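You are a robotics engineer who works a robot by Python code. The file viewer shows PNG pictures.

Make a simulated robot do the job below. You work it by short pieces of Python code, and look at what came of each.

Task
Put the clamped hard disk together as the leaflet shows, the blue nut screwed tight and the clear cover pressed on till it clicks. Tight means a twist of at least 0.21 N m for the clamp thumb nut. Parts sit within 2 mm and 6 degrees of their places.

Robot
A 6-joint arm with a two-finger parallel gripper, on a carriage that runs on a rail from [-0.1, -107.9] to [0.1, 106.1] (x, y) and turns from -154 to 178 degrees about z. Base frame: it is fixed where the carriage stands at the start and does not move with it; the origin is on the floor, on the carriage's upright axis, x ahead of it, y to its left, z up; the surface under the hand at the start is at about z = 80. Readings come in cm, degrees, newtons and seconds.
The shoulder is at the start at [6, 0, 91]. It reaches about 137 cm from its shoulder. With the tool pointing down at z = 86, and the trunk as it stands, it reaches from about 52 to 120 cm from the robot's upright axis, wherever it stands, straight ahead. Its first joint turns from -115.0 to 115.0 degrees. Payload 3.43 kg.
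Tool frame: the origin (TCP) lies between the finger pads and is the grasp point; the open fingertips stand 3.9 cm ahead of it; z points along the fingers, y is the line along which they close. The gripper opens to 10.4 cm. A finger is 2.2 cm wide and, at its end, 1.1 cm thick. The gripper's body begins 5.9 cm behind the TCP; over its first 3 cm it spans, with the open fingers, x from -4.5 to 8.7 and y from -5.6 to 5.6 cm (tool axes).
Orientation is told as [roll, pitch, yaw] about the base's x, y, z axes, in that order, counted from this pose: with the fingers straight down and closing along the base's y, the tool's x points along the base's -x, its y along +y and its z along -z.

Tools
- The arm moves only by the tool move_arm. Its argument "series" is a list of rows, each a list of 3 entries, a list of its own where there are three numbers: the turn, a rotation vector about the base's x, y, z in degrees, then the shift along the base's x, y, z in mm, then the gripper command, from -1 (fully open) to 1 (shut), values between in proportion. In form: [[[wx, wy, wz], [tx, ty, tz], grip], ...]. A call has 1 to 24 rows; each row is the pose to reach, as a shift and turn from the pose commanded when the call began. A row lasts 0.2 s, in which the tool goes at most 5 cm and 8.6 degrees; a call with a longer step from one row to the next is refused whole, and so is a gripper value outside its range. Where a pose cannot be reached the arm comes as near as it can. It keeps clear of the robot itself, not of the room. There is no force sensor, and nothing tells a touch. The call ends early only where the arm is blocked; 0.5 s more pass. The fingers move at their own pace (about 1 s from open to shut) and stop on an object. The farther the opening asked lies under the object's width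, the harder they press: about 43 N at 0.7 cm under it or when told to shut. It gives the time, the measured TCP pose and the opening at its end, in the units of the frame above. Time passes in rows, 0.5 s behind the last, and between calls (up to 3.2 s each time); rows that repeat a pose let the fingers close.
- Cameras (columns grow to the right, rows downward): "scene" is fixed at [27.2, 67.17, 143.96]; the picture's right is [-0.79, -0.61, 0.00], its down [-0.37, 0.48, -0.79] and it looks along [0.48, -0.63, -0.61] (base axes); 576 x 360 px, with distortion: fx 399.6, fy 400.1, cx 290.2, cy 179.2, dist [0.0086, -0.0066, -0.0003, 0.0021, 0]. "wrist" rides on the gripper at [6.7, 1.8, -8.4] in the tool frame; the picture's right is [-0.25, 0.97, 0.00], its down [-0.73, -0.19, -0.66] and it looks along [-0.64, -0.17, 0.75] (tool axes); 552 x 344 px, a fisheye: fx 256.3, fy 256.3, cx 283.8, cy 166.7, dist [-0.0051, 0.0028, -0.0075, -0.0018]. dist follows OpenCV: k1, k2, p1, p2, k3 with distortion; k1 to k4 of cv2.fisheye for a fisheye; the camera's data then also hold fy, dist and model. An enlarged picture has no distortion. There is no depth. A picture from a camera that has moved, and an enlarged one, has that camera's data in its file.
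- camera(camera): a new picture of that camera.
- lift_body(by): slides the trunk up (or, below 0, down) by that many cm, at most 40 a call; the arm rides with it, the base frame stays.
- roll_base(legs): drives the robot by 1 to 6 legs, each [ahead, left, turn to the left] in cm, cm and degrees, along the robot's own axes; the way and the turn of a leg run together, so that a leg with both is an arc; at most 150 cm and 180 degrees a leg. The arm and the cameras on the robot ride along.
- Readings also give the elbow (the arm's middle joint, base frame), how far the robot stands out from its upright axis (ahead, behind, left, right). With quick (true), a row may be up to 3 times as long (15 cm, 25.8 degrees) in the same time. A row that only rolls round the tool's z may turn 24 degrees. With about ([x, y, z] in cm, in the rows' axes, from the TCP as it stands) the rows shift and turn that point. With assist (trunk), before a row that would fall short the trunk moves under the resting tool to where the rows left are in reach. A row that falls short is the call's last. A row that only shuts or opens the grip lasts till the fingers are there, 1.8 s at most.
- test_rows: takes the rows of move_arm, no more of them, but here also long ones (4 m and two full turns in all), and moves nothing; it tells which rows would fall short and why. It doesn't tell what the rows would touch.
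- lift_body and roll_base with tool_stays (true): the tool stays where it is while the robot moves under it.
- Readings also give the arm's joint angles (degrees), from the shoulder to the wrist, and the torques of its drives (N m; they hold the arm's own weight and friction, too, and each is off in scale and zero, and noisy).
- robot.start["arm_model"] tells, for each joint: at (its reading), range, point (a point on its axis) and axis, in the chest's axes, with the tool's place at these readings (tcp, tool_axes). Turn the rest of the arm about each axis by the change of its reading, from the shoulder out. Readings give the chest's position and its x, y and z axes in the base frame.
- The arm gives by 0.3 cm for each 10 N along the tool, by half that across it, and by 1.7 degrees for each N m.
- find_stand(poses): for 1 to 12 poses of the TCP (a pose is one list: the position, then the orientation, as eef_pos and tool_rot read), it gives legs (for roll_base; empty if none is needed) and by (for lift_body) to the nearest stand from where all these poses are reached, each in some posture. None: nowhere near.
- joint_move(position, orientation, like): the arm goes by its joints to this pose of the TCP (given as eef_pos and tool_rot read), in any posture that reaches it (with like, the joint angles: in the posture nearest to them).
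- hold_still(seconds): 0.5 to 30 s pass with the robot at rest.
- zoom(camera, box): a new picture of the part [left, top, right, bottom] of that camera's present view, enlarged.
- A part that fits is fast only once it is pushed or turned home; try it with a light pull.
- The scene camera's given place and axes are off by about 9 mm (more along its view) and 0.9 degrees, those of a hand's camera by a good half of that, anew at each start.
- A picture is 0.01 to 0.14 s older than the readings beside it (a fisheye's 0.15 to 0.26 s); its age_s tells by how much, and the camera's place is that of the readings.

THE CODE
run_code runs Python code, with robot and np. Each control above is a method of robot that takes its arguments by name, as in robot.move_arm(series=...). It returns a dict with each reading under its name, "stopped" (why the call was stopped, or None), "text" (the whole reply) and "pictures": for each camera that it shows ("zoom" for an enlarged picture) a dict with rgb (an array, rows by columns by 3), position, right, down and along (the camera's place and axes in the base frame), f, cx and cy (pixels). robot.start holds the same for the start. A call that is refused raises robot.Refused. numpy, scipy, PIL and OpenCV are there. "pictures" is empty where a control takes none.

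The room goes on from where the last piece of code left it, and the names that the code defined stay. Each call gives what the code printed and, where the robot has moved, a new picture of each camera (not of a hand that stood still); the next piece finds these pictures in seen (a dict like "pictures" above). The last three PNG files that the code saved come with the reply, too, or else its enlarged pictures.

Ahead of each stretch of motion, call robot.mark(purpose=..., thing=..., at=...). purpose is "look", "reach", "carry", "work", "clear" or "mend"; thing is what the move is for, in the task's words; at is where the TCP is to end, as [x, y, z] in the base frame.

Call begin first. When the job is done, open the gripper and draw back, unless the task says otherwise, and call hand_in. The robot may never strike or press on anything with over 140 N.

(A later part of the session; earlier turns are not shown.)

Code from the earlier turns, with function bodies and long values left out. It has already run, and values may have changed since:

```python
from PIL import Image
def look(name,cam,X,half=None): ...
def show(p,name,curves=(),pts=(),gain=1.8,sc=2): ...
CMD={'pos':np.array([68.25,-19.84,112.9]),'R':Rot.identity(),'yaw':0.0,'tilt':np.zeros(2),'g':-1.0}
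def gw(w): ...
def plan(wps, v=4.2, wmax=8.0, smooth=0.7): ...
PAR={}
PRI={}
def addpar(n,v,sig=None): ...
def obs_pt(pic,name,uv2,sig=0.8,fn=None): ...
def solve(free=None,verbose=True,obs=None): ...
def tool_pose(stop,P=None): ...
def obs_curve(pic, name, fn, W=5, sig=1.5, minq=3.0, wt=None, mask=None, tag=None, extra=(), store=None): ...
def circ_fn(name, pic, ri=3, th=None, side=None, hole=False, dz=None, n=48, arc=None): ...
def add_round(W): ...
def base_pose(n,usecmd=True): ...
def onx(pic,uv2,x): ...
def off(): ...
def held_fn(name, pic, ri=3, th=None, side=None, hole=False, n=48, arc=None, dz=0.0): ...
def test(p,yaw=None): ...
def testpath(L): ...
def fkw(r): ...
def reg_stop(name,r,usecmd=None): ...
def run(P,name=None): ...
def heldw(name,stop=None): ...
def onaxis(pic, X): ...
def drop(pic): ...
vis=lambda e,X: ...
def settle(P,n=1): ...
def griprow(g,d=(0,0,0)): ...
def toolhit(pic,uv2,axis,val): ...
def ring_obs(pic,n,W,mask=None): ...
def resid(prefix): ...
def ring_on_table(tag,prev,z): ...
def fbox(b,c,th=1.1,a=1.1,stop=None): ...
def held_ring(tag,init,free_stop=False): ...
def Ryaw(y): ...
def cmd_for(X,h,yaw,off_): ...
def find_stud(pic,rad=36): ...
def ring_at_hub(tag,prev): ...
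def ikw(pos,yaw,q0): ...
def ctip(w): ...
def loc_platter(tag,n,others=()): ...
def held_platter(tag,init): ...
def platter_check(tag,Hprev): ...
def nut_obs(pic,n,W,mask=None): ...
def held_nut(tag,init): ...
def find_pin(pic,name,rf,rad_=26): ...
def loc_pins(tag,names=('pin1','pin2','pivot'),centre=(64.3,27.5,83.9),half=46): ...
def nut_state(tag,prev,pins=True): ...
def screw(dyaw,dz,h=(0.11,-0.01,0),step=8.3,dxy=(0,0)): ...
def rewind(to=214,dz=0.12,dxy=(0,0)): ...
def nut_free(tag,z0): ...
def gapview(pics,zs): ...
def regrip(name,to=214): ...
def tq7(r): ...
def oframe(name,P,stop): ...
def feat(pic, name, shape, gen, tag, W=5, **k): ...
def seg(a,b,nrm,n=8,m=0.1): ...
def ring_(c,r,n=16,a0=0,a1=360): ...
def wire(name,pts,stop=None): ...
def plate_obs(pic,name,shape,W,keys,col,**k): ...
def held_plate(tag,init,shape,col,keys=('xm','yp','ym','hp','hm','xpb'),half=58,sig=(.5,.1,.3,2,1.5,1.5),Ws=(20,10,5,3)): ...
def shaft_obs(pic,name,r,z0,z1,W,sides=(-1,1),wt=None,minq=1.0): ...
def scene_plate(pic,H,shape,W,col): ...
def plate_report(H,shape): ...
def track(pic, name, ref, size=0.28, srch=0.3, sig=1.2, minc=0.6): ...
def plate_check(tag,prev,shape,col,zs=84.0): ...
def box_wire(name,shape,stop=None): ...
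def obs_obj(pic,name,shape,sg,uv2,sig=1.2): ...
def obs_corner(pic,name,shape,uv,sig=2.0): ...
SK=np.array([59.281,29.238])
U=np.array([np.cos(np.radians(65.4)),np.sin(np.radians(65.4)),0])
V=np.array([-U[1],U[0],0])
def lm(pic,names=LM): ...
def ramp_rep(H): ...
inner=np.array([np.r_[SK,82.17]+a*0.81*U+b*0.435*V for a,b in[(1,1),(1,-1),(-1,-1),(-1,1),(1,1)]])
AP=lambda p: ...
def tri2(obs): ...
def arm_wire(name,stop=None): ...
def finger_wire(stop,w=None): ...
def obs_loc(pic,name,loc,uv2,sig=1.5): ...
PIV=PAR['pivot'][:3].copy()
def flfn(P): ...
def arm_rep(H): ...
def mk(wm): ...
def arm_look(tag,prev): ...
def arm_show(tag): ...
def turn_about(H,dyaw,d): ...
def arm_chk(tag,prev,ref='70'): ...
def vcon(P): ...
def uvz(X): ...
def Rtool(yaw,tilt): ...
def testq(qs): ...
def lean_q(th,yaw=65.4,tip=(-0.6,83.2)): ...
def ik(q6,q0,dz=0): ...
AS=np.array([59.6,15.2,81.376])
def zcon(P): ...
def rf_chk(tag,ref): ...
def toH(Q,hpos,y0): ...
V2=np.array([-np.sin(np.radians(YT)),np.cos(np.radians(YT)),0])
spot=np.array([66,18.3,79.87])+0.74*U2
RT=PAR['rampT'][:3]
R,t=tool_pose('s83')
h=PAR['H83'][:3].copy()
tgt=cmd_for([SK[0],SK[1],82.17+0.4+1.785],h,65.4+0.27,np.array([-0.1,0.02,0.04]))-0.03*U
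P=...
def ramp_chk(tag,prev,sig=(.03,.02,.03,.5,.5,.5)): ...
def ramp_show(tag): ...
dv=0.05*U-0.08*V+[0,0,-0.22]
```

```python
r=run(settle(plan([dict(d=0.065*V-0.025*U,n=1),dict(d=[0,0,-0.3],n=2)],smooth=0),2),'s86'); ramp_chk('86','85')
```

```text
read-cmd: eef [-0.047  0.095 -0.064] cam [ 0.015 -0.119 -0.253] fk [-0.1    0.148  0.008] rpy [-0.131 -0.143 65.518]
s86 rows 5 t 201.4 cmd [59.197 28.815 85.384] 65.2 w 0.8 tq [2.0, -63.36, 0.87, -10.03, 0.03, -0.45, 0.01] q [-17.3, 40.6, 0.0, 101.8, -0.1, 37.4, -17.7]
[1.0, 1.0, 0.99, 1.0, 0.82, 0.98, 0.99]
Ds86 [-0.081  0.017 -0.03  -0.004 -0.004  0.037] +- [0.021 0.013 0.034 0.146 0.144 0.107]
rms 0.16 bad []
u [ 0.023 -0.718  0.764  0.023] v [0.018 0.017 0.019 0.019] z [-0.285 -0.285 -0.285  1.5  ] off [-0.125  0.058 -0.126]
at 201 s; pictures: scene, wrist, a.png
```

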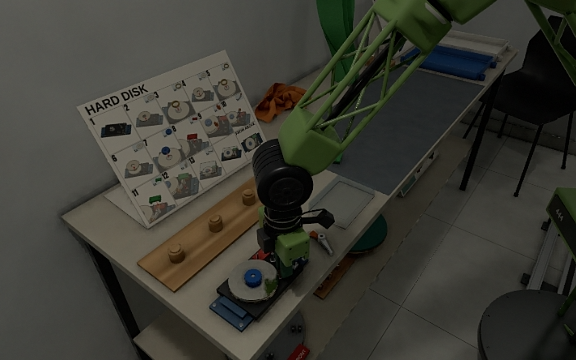

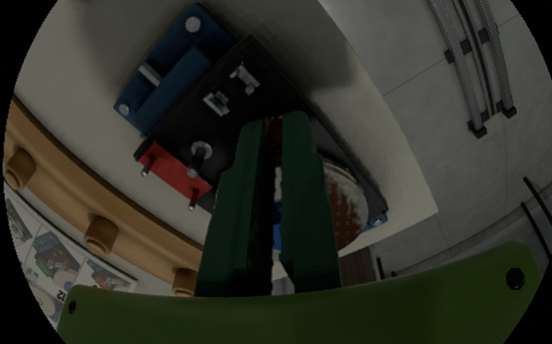

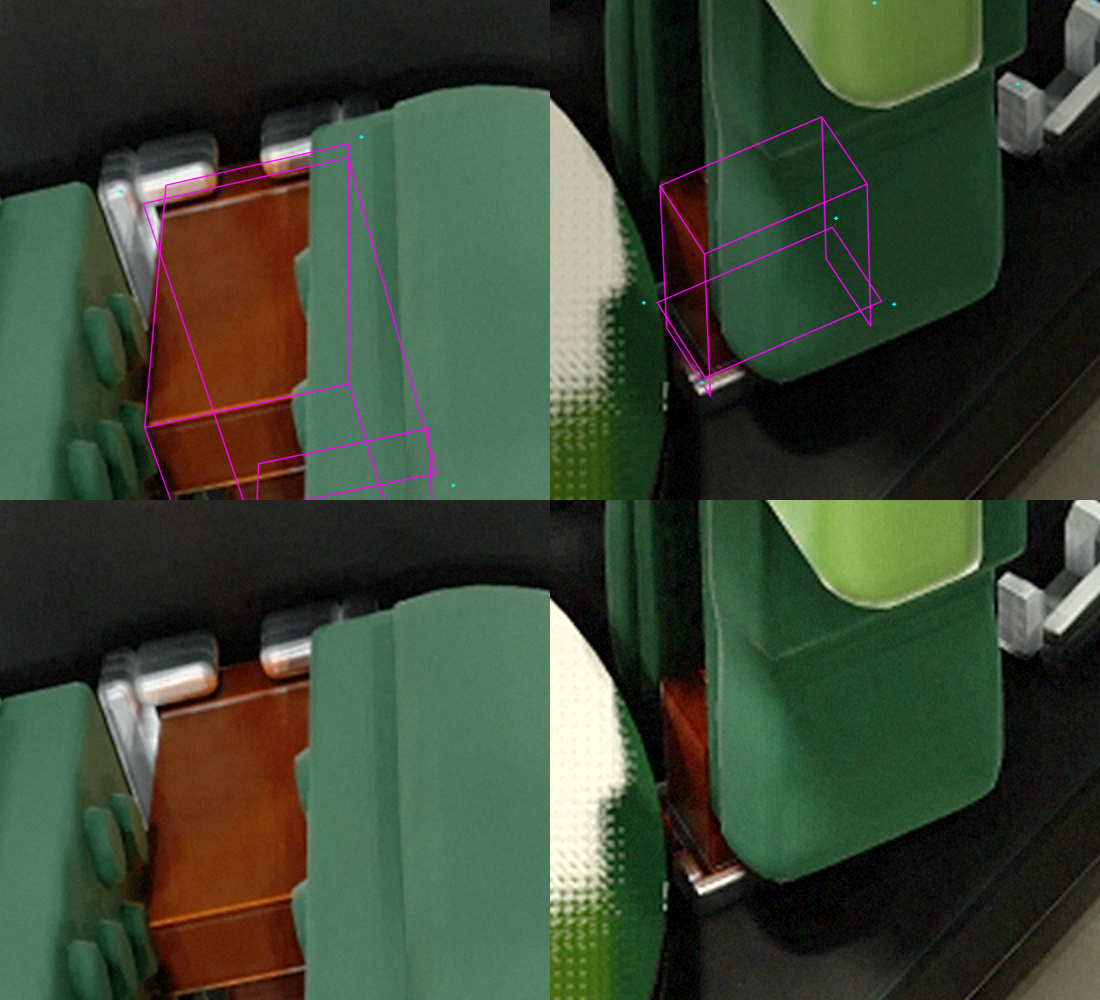

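```python
robot.mark(purpose='work',thing='orange ramp',at=[float(x) for x in CMD['pos']-[0,0,0.1]])
r=run(settle(plan([dict(d=[-0.02,0,-0.95],n=3)],smooth=0),1),'s87'); ramp_chk('87','86')
```

```text
read-cmd: eef [-0.087  0.055  0.646] cam [ 0.014 -0.106  0.677] fk [-0.135  0.124  0.784] rpy [-0.175 -0.515 65.479]
s87 rows 4 t 202.3 cmd [59.177 28.815 84.434] 65.2 w 0.8 tq [0.63, -49.32, 0.97, -3.13, -0.02, 0.06, 0.12] q [-17.3, 40.7, 0.0, 102.0, 0.0, 36.9, -17.8]
[0.99, 1.0, 1.0, 1.0, 0.81, 0.99, 0.99]
Ds87 [-0.053  0.02   0.022 -0.015 -0.019  0.057] +- [0.021 0.013 0.034 0.145 0.144 0.107]
rms 0.23 bad []
u [ 0.024 -0.717  0.765  0.013] v [0.024 0.023 0.025 0.027] z [-0.375 -0.38  -0.371  1.41 ] off [-0.122  0.044  0.731]
at 202 s; pictures: scene, wrist, a.png
```

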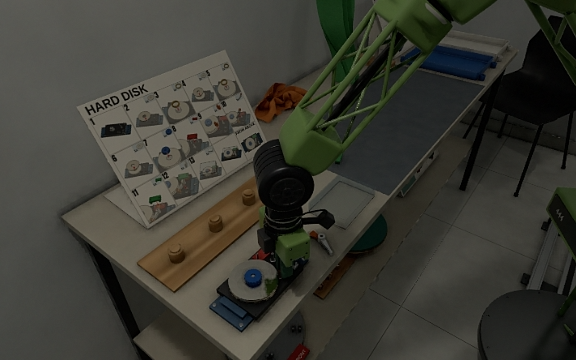

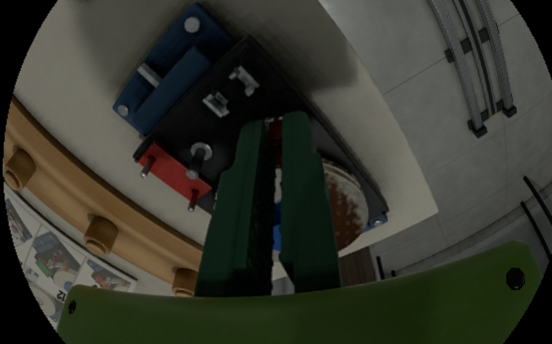

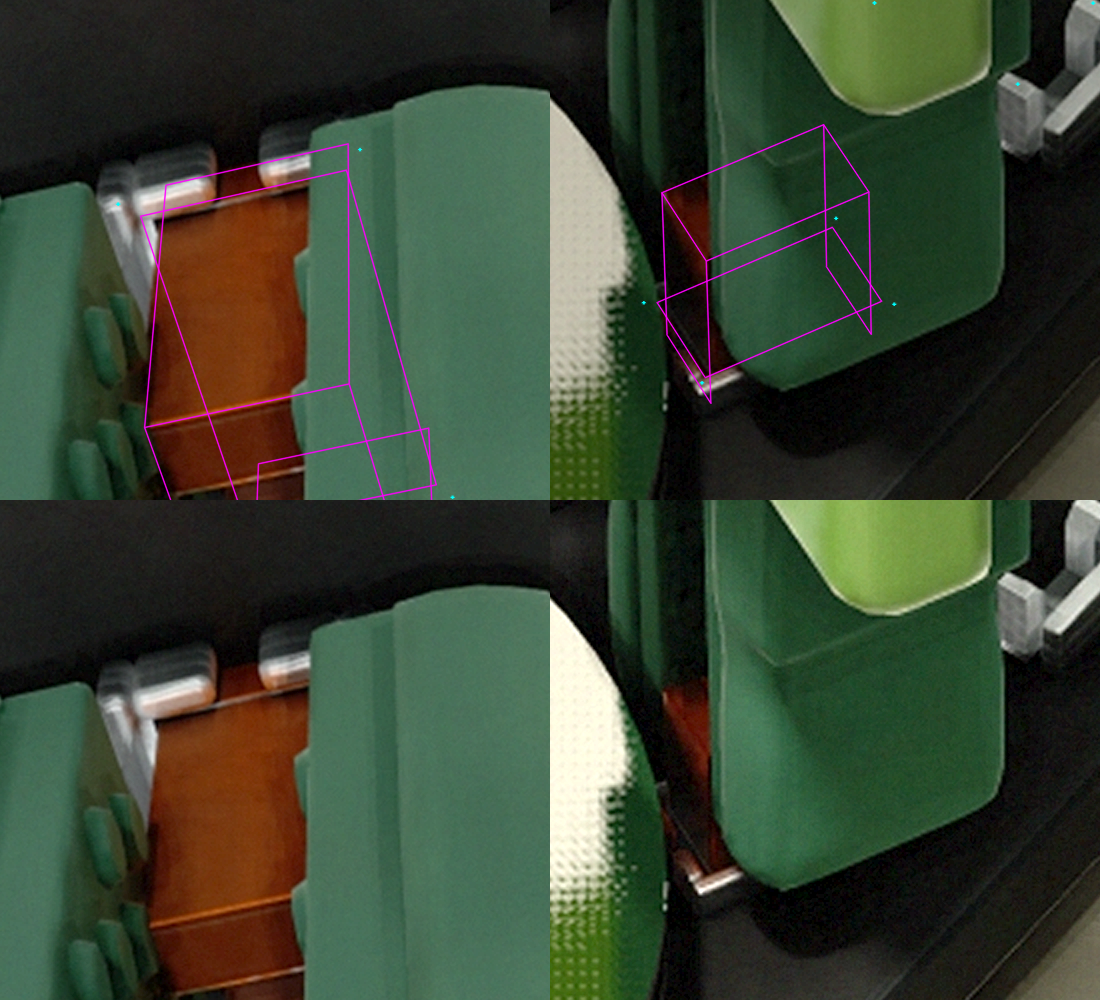

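```python
look('87a','scene',AS+[-1.2,0.8,0],26)
addpar('arm2',[59.51,15.2,81.376,150,0,0],[.3,.3,.02,5,.1,.1])
show('87a','a.png',curves=arm_wire('arm2'),gain=2.0); show('77a','b.png',curves=arm_wire('arm2'),gain=2.0)
```

```text
at 202 s; pictures: a.png, b.png
```

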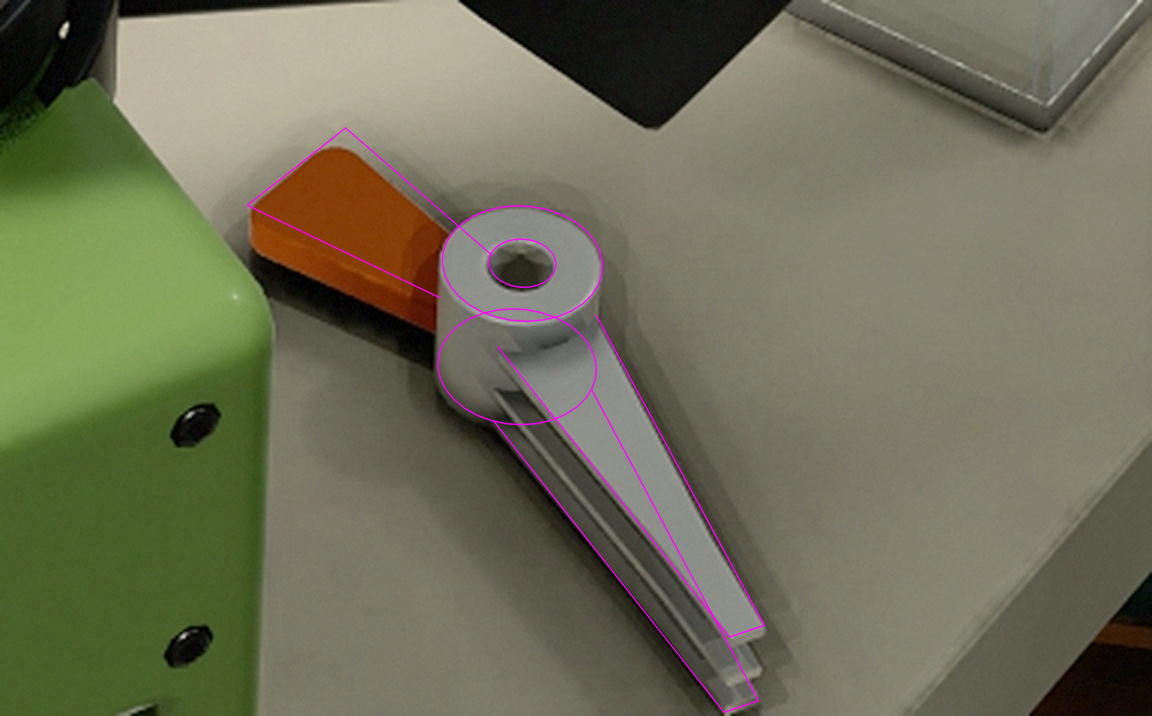

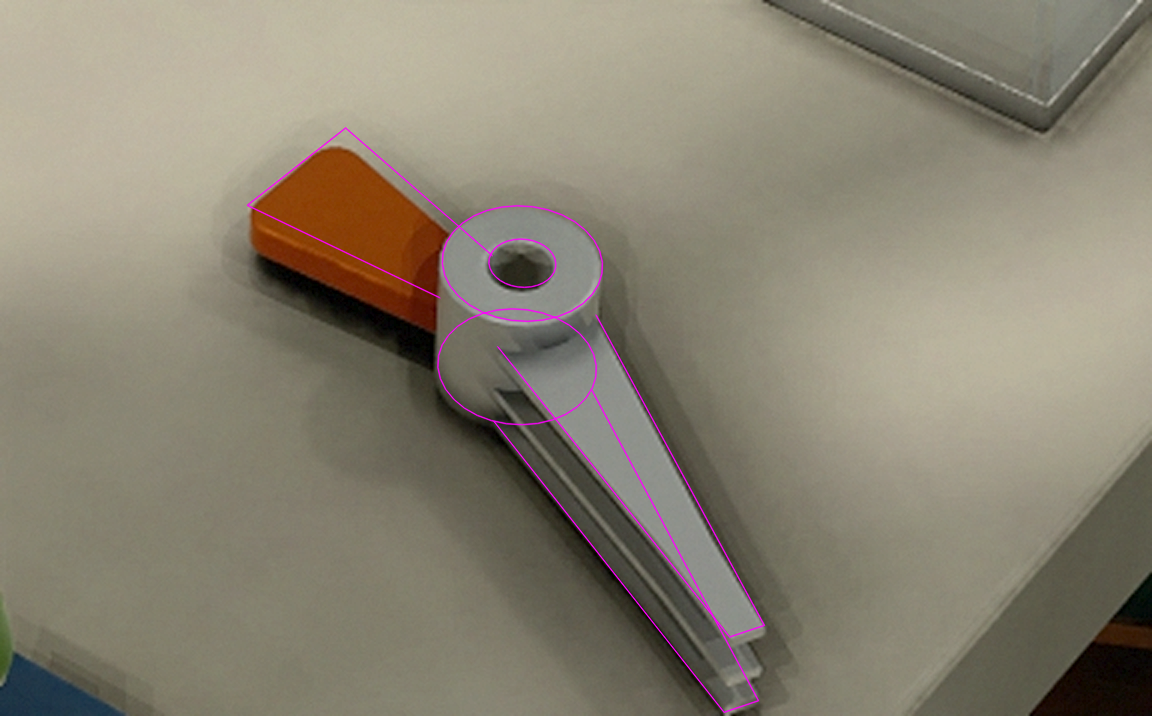

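```python
robot.mark(purpose='clear',thing='orange ramp',at=[59.2,28.8,88.0])
P=np.vstack([griprow(CMD['g'],(0.02,0,0.45)),griprow(CMD['g'],(0.02,0,0.78)),griprow(gw(1.0),(0.02,0,0.85)),griprow(gw(1.5),(0.02,0,1.0)),griprow(gw(1.5),(0.02,0,1.15))])
r=run(P,'s88')
A2=np.array([59.51,15.21,81.376]); YS=151.9
tgt=cmd_for([A2[0],A2[1],80.74],[-0.66,-0.016,ctip(2.3)],YS+0.2,np.array([-0.06,0.06,-0.08])); print(tgt)
if r['ok']:
    robot.mark(purpose='reach',thing='actuator arm',at=[float(x) for x in tgt])
    P=plan([dict(d=[0,0,1.7],v=1.2),dict(d=[0.1,-1.2,0.9],yaw=75,g=gw(1.9),v=2.5),dict(p=tgt+[0,0.6,2.6],yaw=YS-1,g=gw(2.3)),dict(p=tgt+[0,0,1.2],yaw=YS,v=1.5),dict(p=tgt,v=0.9)])
    print(np.round(P[:,:4],2))
    r=run(settle(P,2),'s89')
    look('89p','wrist',A2,50); look('89z','scene',A2+[-1.2,0.8,0],26); look('89r','scene',[59.4,29.2,82.9],20)
    show('89p','a.png',curves=arm_wire('arm2'),gain=1.8); show('89z','b.png',curves=arm_wire('arm2')+finger_wire('s89'),gain=2)
    show('89r','c.png',curves=box_wire('rampS','Sramp'),gain=2.2)
```

```text
read-cmd: eef [-0.027 -0.175 -0.004] cam [-0.033 -0.091  0.003] fk [ 0.034 -0.007  0.096] rpy [-0.015 -0.398 65.557]
s88 rows 5 t 203.8 cmd [59.197 28.815 85.584] 65.2 w 1.46 tq [1.55, -63.23, 1.0, -9.45, -0.04, -0.56, 0.2] q [-17.1, 40.4, 0.0, 101.8, 0.2, 37.5, -18.1]
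[60.146 14.827 83.429]
[[ 59.2   28.82  85.88  65.2 ]
 [ 59.2   28.73  86.72  65.86]
 [ 59.24  28.24  87.6   69.85]
 [ 59.32  27.25  87.99  77.03]
 [ 59.41  26.05  87.91  84.75]
 [ 59.49  24.81  87.69  92.47]
 [ 59.58  23.57  87.47 100.2 ]
 [ 59.67  22.33  87.25 107.92]
 [ 59.75  21.09  87.03 115.64]
 [ 59.84  19.85  86.81 123.36]
 [ 59.92  18.61  86.59 131.08]
 [ 60.01  17.37  86.37 138.8 ]
 [ 60.09  16.17  86.08 146.1 ]
 [ 60.14  15.27  85.37 150.63]
 [ 60.15  14.89  84.36 151.8 ]
 [ 60.15  14.83  83.65 151.9 ]
 [ 60.15  14.83  83.43 151.9 ]]
   read-cmd: eef [-0.056 -0.017 -0.119] cam [ 0.001 -0.045  0.021] fk [-0.049  0.068  0.093] rpy [ -0.213  -0.06  151.765]
s89 rows 19 t 207.6 cmd [60.146 14.827 83.429] 151.9 w 2.19 tq [1.71, -58.38, 1.19, -8.54, -0.19, -0.59, 0.15] q [-9.0, 37.1, 0.0, 114.7, 0.3, 28.0, -112.6]
at 208 s; pictures: scene, wrist, a.png, b.png, c.png
```

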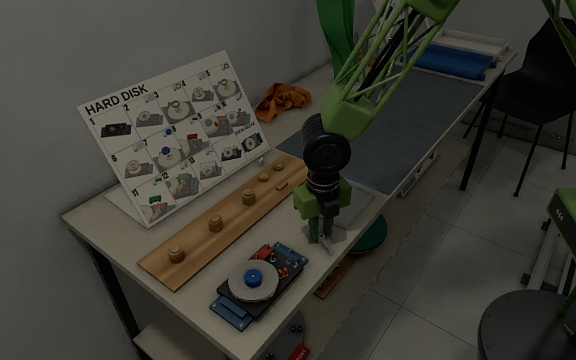

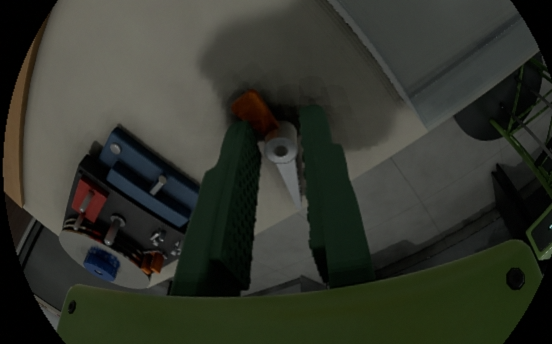

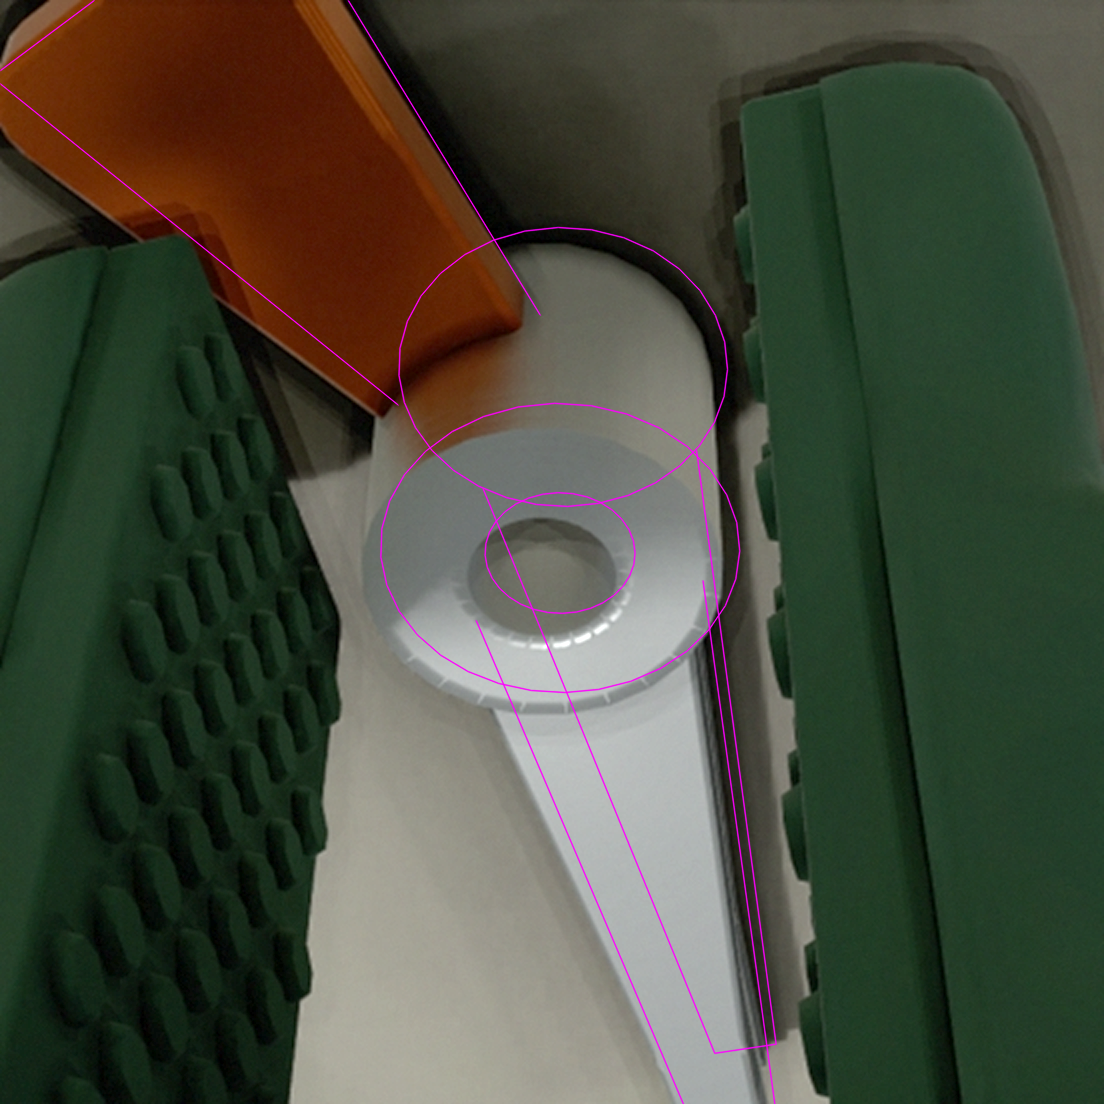

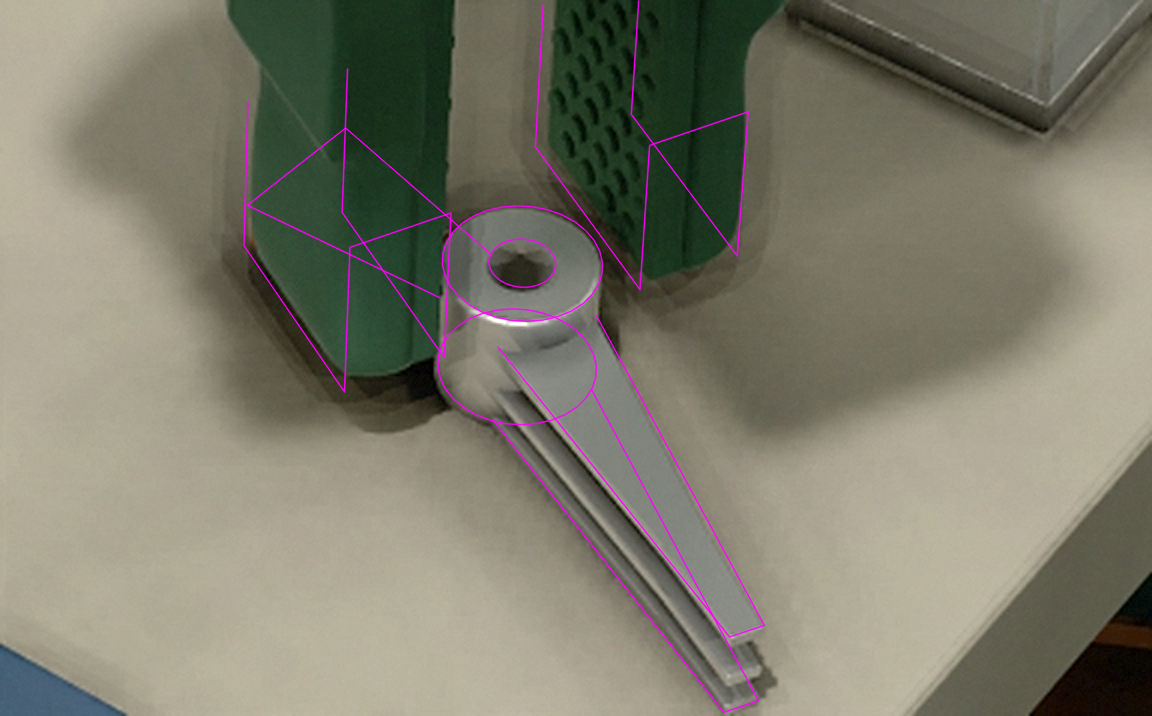

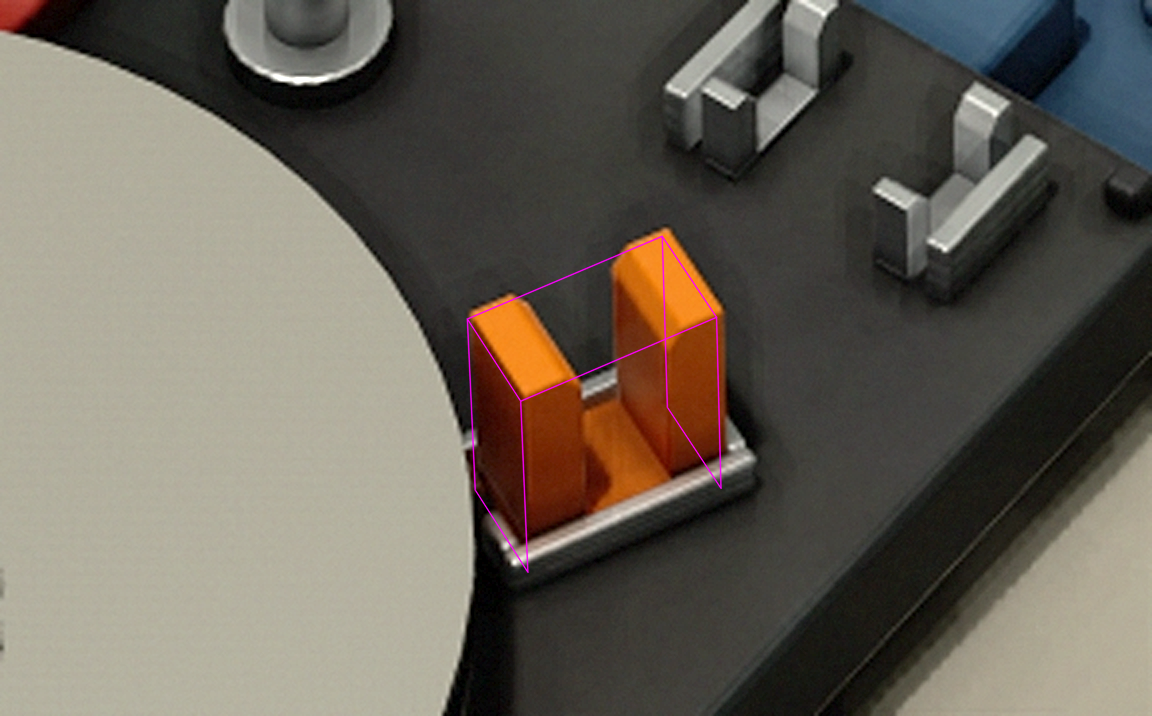

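```python
PRI['Ds89']=(np.zeros(6),np.array([.09]*3+[.12]*3)); PAR['arm2'][:2]=[59.51,15.22]
obs_loc('89p','arm2',[0,0,-0.03],(542,576),1.5); solve(free=['Ds89'])
R,t=tool_pose('s89'); hh=R.T@(PAR['arm2'][:3]-t); print(hh)
dv=R@(hh-np.array([-0.67,-0.016,1.82])); print(dv)
P=np.vstack([griprow(gw(1.75),dv*[1,1,0.6]),griprow(gw(0.9),dv),griprow(gw(0.9),dv),griprow(gw(0.9),dv)])
r=run(P,'s90')
addpar('H90',[-0.67,-0.016,1.82,178.1,0,0],[.08,.02,.08,1,.6,.6]); PRI['Ds90']=(np.zeros(6),np.array([.08]*3+[.12]*3))
look('90p','wrist',wire('H90',[[0,0,-0.3]])[0],50); look('90z','scene',A2+[-1.2,0.8,0],26)
show('90p','a.png',curves=arm_wire('H90'),gain=1.8); show('90z','b.png',curves=arm_wire('H90'),gain=2)
```

```text
Ds89 [ 0.005 -0.088 -0.049 -0.006 -0.001  0.002] +- [0.041 0.04  0.072 0.12  0.12  0.12 ]
rms 0.1 bad []
[-0.759 -0.128  2.01 ]
[-0.025  0.141 -0.19 ]
   read-cmd: eef [-0.141  0.012  0.04 ] cam [-0.085 -0.005 -0.071] fk [-0.115  0.048  0.166] rpy [ -0.193  -0.113 152.097]
s90 rows 4 t 208.7 cmd [60.121 14.968 83.24 ] 151.9 w 1.48 tq [1.26, -55.84, 2.08, -7.9, -0.12, -0.47, 0.18] q [-9.1, 37.2, 0.0, 114.7, 0.5, 27.9, -112.9]
at 209 s; pictures: scene, wrist, a.png, b.png
```

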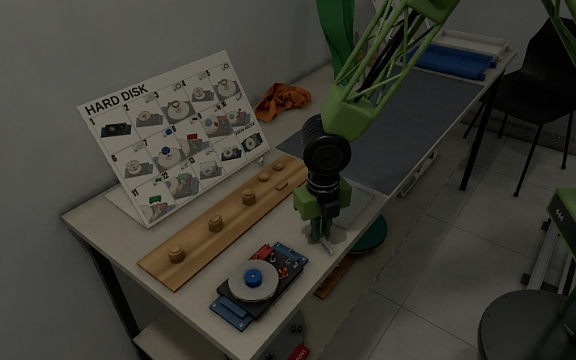

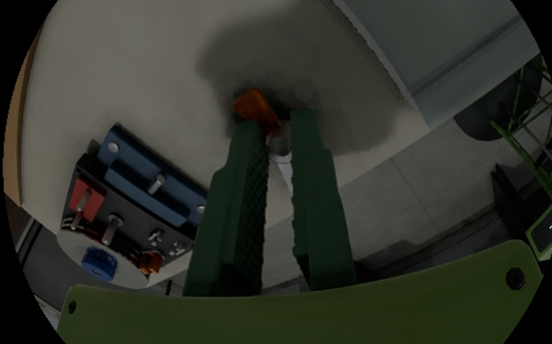

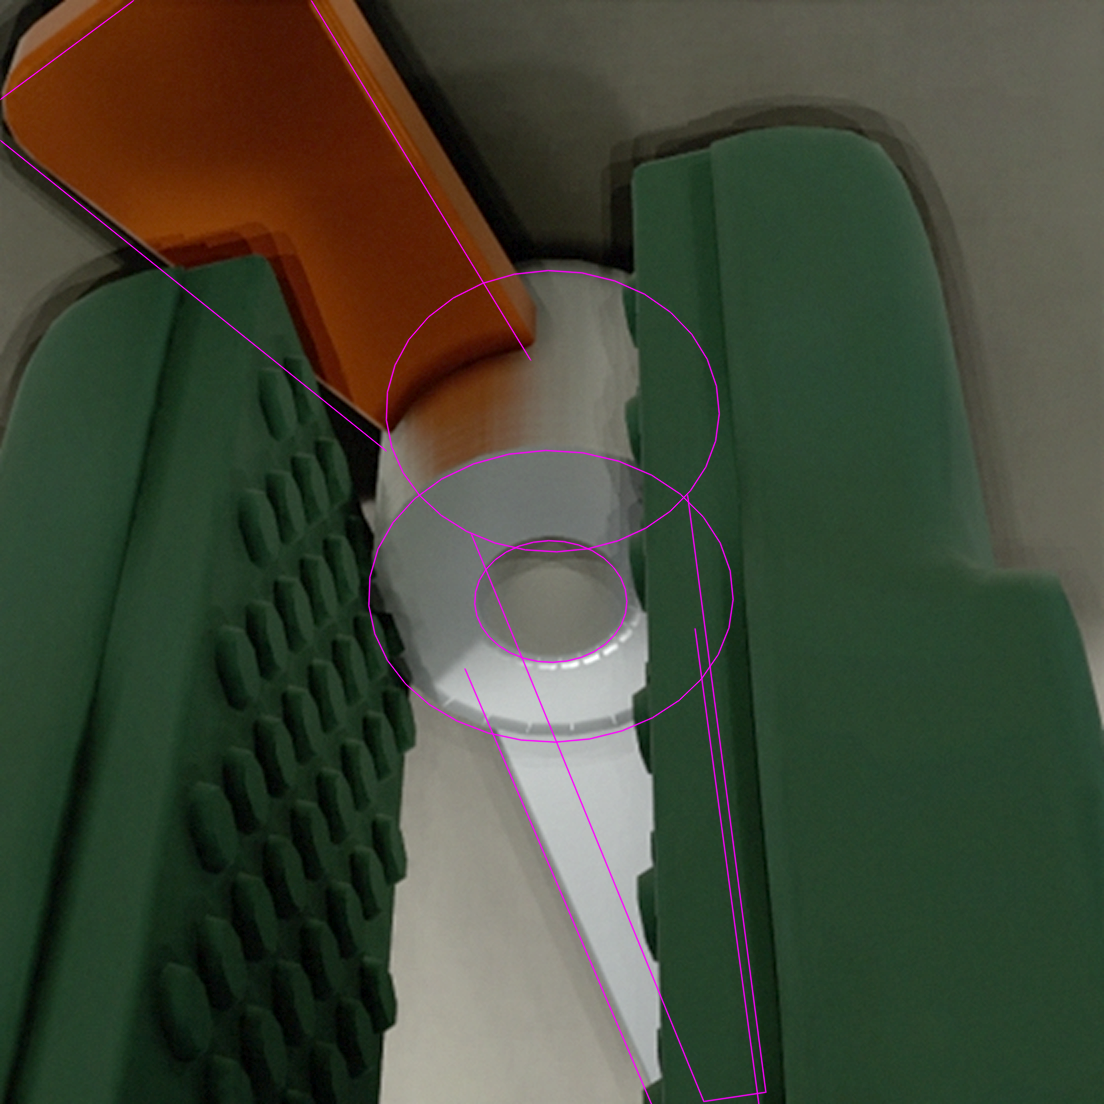

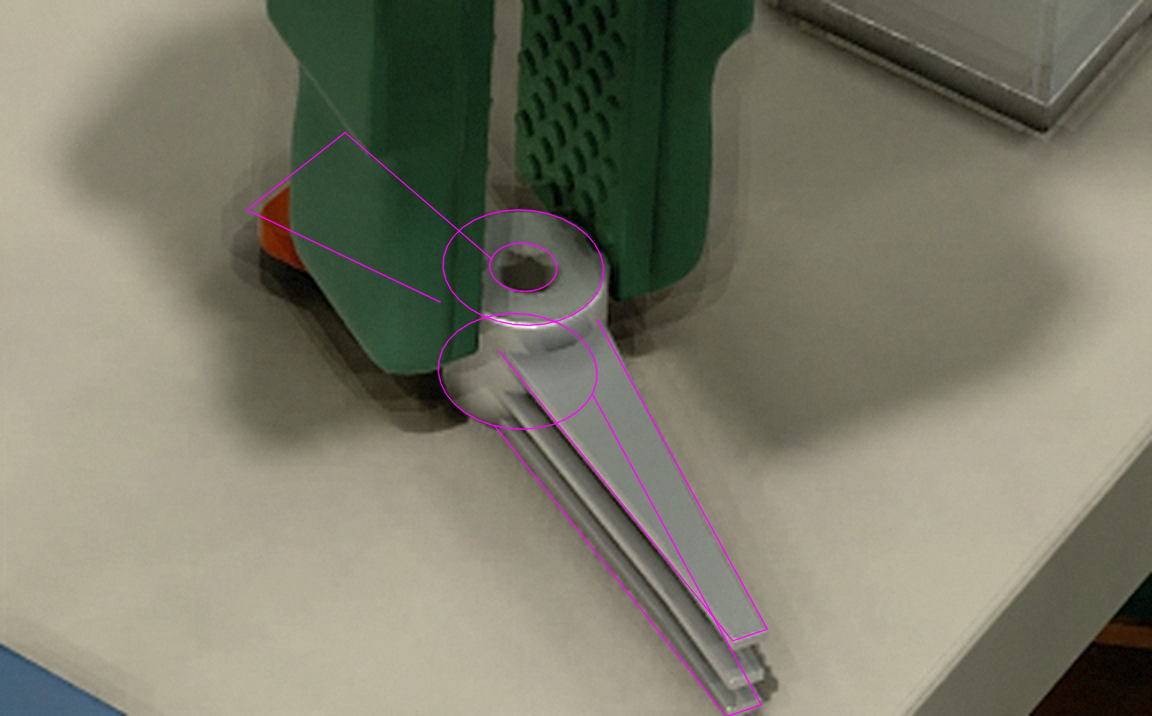

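```python
obs_loc('90p','H90',[0,0,-0.03],(550,596),1.5); obs_loc('90z','H90',[0,0,-0.03],(526,269),1.2); obs_loc('90z','H90',[4.85,-0.185,-0.44],(733,641),1.5); obs_loc('90z','H90',[4.85,0.185,-0.44],(767,630),1.5)
feat('90p','H90','Sarm',lambda s:seg([1.2,-0.488,-0.44],[3.8,-0.272,-0.44],[0,-1,0],10),'blL',5)
solve(free=['H90','Ds90']); print(wire('H90',[[0,0,-1.5],[4.85,0,-1.5]]))
YP=155.9+180-PAR['H90'][3]-0.25
tgt=cmd_for(PIV+[0,0,0.35+1.5],PAR['H90'],YP+0.25,np.array([-0.07,0.1,-0.03])); print(tgt,YP)
assert 150<YP<165
robot.mark(purpose='carry',thing='actuator arm',at=[float(x) for x in tgt-[0,0,2.2]])
P=plan([dict(d=[0.1,0.4,3.2],v=1.8),dict(d=[0.6,2.2,2.0],v=3),dict(p=tgt+[-0.2,-0.6,1.1],yaw=YP,v=3.5),dict(p=tgt+[0,0,0.6],v=1),dict(p=tgt,v=0.7)])
print(np.round(P[:,:4],2))
r=run(settle(P,2),'s91')
arm_look('91','90'); arm_show('91')
```

```text
H90 [ -0.661  -0.009   1.863 178.37    0.079   0.07 ] +- [0.033 0.012 0.043 0.263 0.581 0.4  ]
Ds90 [ 0.001 -0.01  -0.006  0.006  0.005 -0.033] +- [0.041 0.057 0.068 0.12  0.119 0.117]
rms 0.74 bad []
[[59.428 15.305 79.924]
 [55.21  17.698 79.929]]
[64.025 27.033 87.767] 157.28006451879904
[[ 60.13  15.02  83.67 151.9 ]
 [ 60.18  15.21  84.93 151.9 ]
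 [ 60.38  15.94  86.61 151.92]
 [ 60.95  17.86  88.01 152.38]
 [ 61.88  20.68  88.57 153.8 ]
 [ 62.9   23.71  88.73 155.62]
 [ 63.68  26.01  88.68 156.92]
 [ 63.98  26.9   88.31 157.27]
 [ 64.02  27.03  87.91 157.28]
 [ 64.02  27.03  87.77 157.28]]
   read-cmd: eef [-0.205 -0.063 -0.047] cam [ 0.045 -0.031 -0.064] fk [-0.211  0.1   -0.028] rpy [ -0.302  -0.274 157.268]
s91 rows 12 t 211.2 cmd [64.025 27.033 87.767] 157.28 w 1.48 tq [1.82, -65.09, 0.47, -10.81, -0.09, -0.58, 0.2] q [-13.9, 40.4, 0.0, 98.2, 0.5, 41.3, -113.3]
at 211 s; pictures: scene, wrist, a.png, b.png, c.png
```

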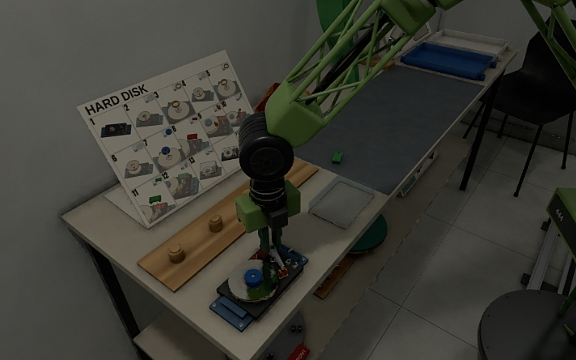

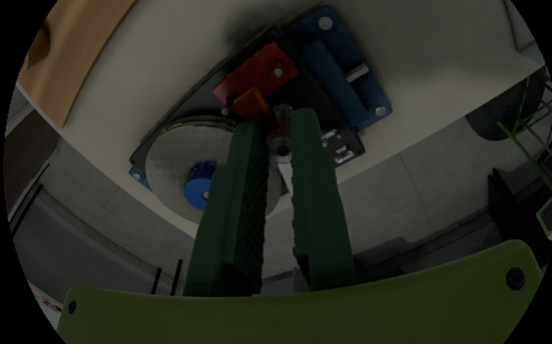

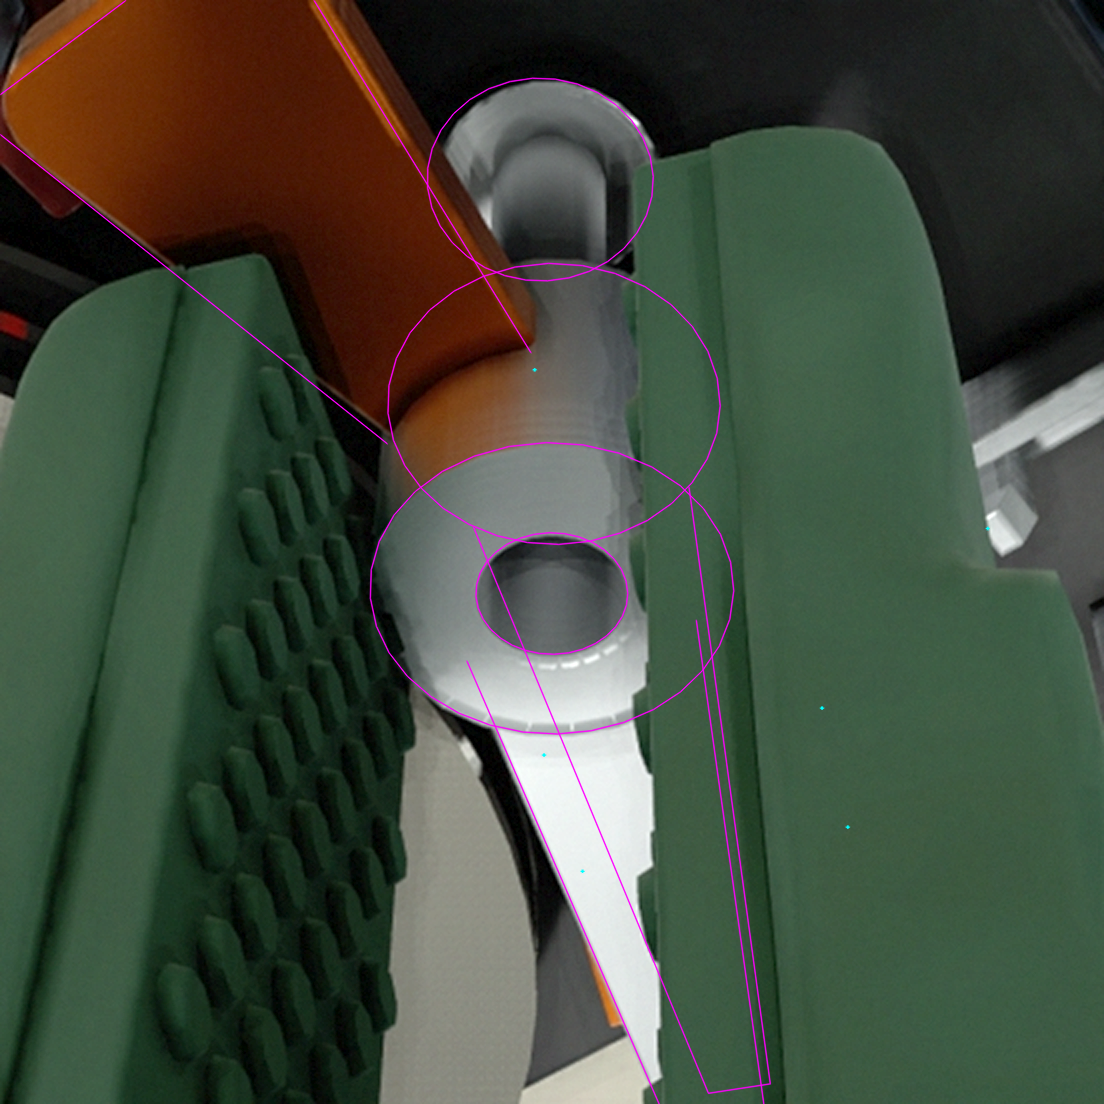

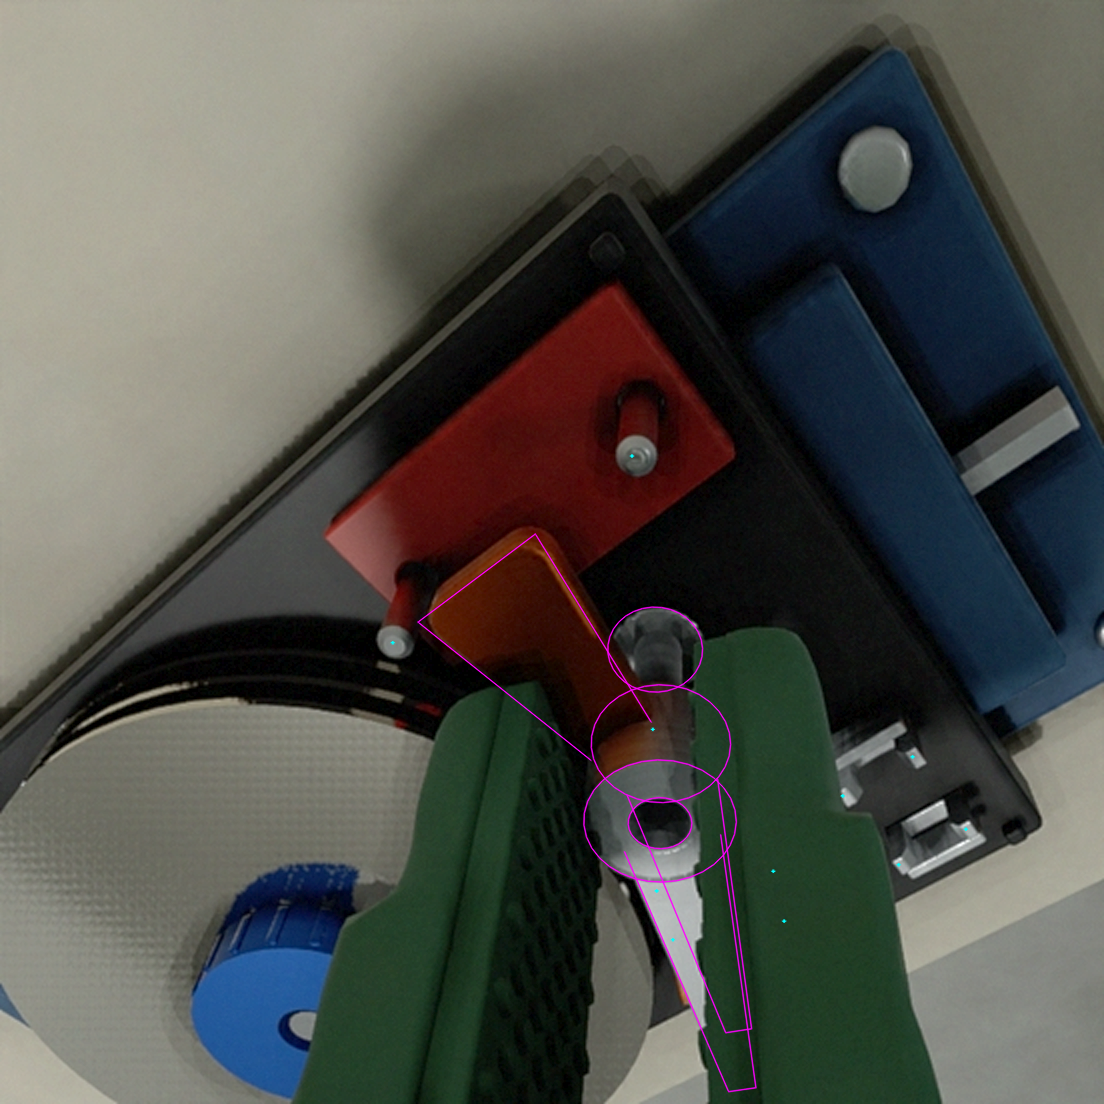

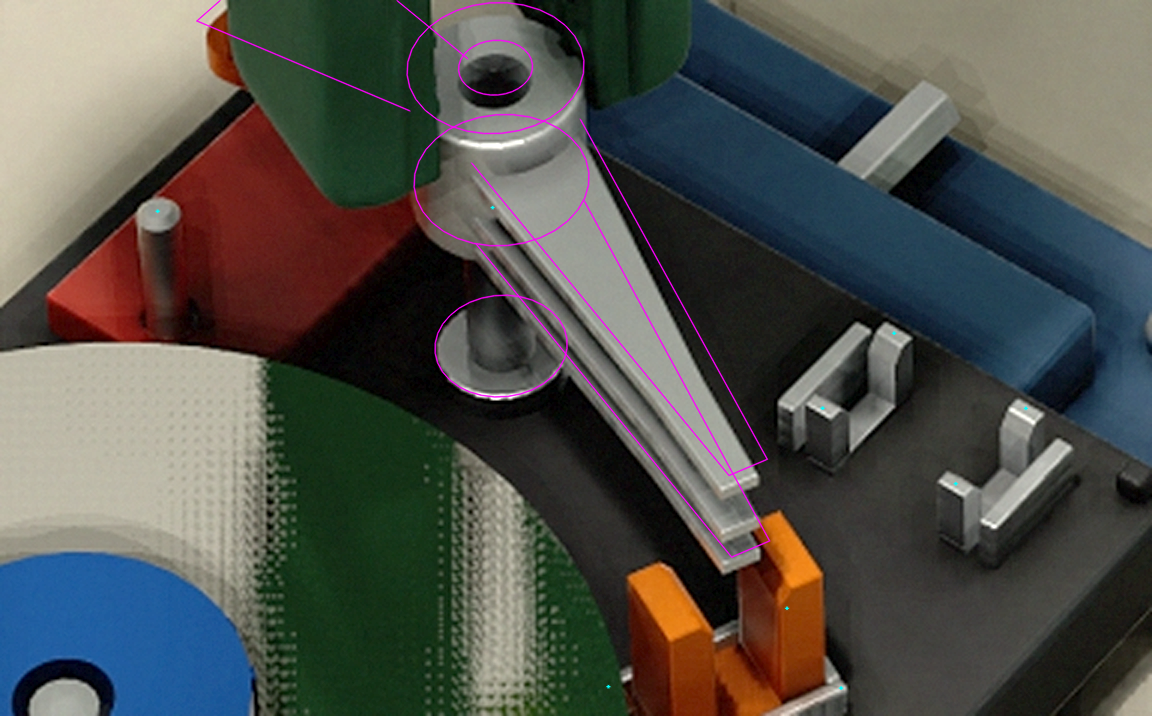

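```python
for n,uv in dict(fA=(916,758),fC=(972,830),fD=(906,866),pin2=(395,641),pin1=(635,454)).items(): obs_pt('91w',n,uv,2)
PRI['H91']=(PRI['H91'][0],np.array([.04,.015,.04,1,.6,.8]))
obs_loc('91p','H91',[0,0,-0.03],(551,595),1.5); obs_loc('91z','H91',[0,0,-0.03],(495,80),1.0)
obs_loc('91z','H91',[4.85,-0.185,-0.44],(721,489),1.5); obs_loc('91z','H91',[4.85,0.185,-0.44],(758,476),1.5); obs_loc('91z','H91',[4.85,-0.185,-1.5],(724,573),1.5)
solve(free=['Ds91','H91'],verbose=False)
obs_curve('91p','pflc',flfn,6,mask=lambda e,X:(e[:,1]<75)&(e[:,0]<322)&(e[:,0]>225))
obs_curve('91w','P3',circ_fn('P3','91w',side='far',n=72),4,mask=lambda e,X:(e[:,0]<100))
feat('91p','H91','Sarm',lambda s:seg([1.2,-0.488,-0.44],[3.2,-0.322,-0.44],[0,-1,0],10),'blL',4)
solve(free=['Ds91','H91'])
X=arm_rep('H91'); arm_show('91')
```

```text
Ds91 [-0.001  0.047 -0.088  0.069 -0.06  -0.055] +- [0.016 0.014 0.029 0.125 0.137 0.131]
H91 [ -0.678  -0.01    1.887 177.892   0.017   0.101] +- [0.019 0.009 0.024 0.244 0.56  0.393]
rms 0.52 bad []
hub bottom-post top [-0.071 -0.015  0.232] top [-0.072 -0.026  1.732] blade at ramp u,v,z -0.0037843335376916403 0.053302098743953114 0.688236720842923 dir 155.10543474921678 off [-0.125  0.049 -0.128]
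at 211 s; pictures: a.png, b.png, c.png
```

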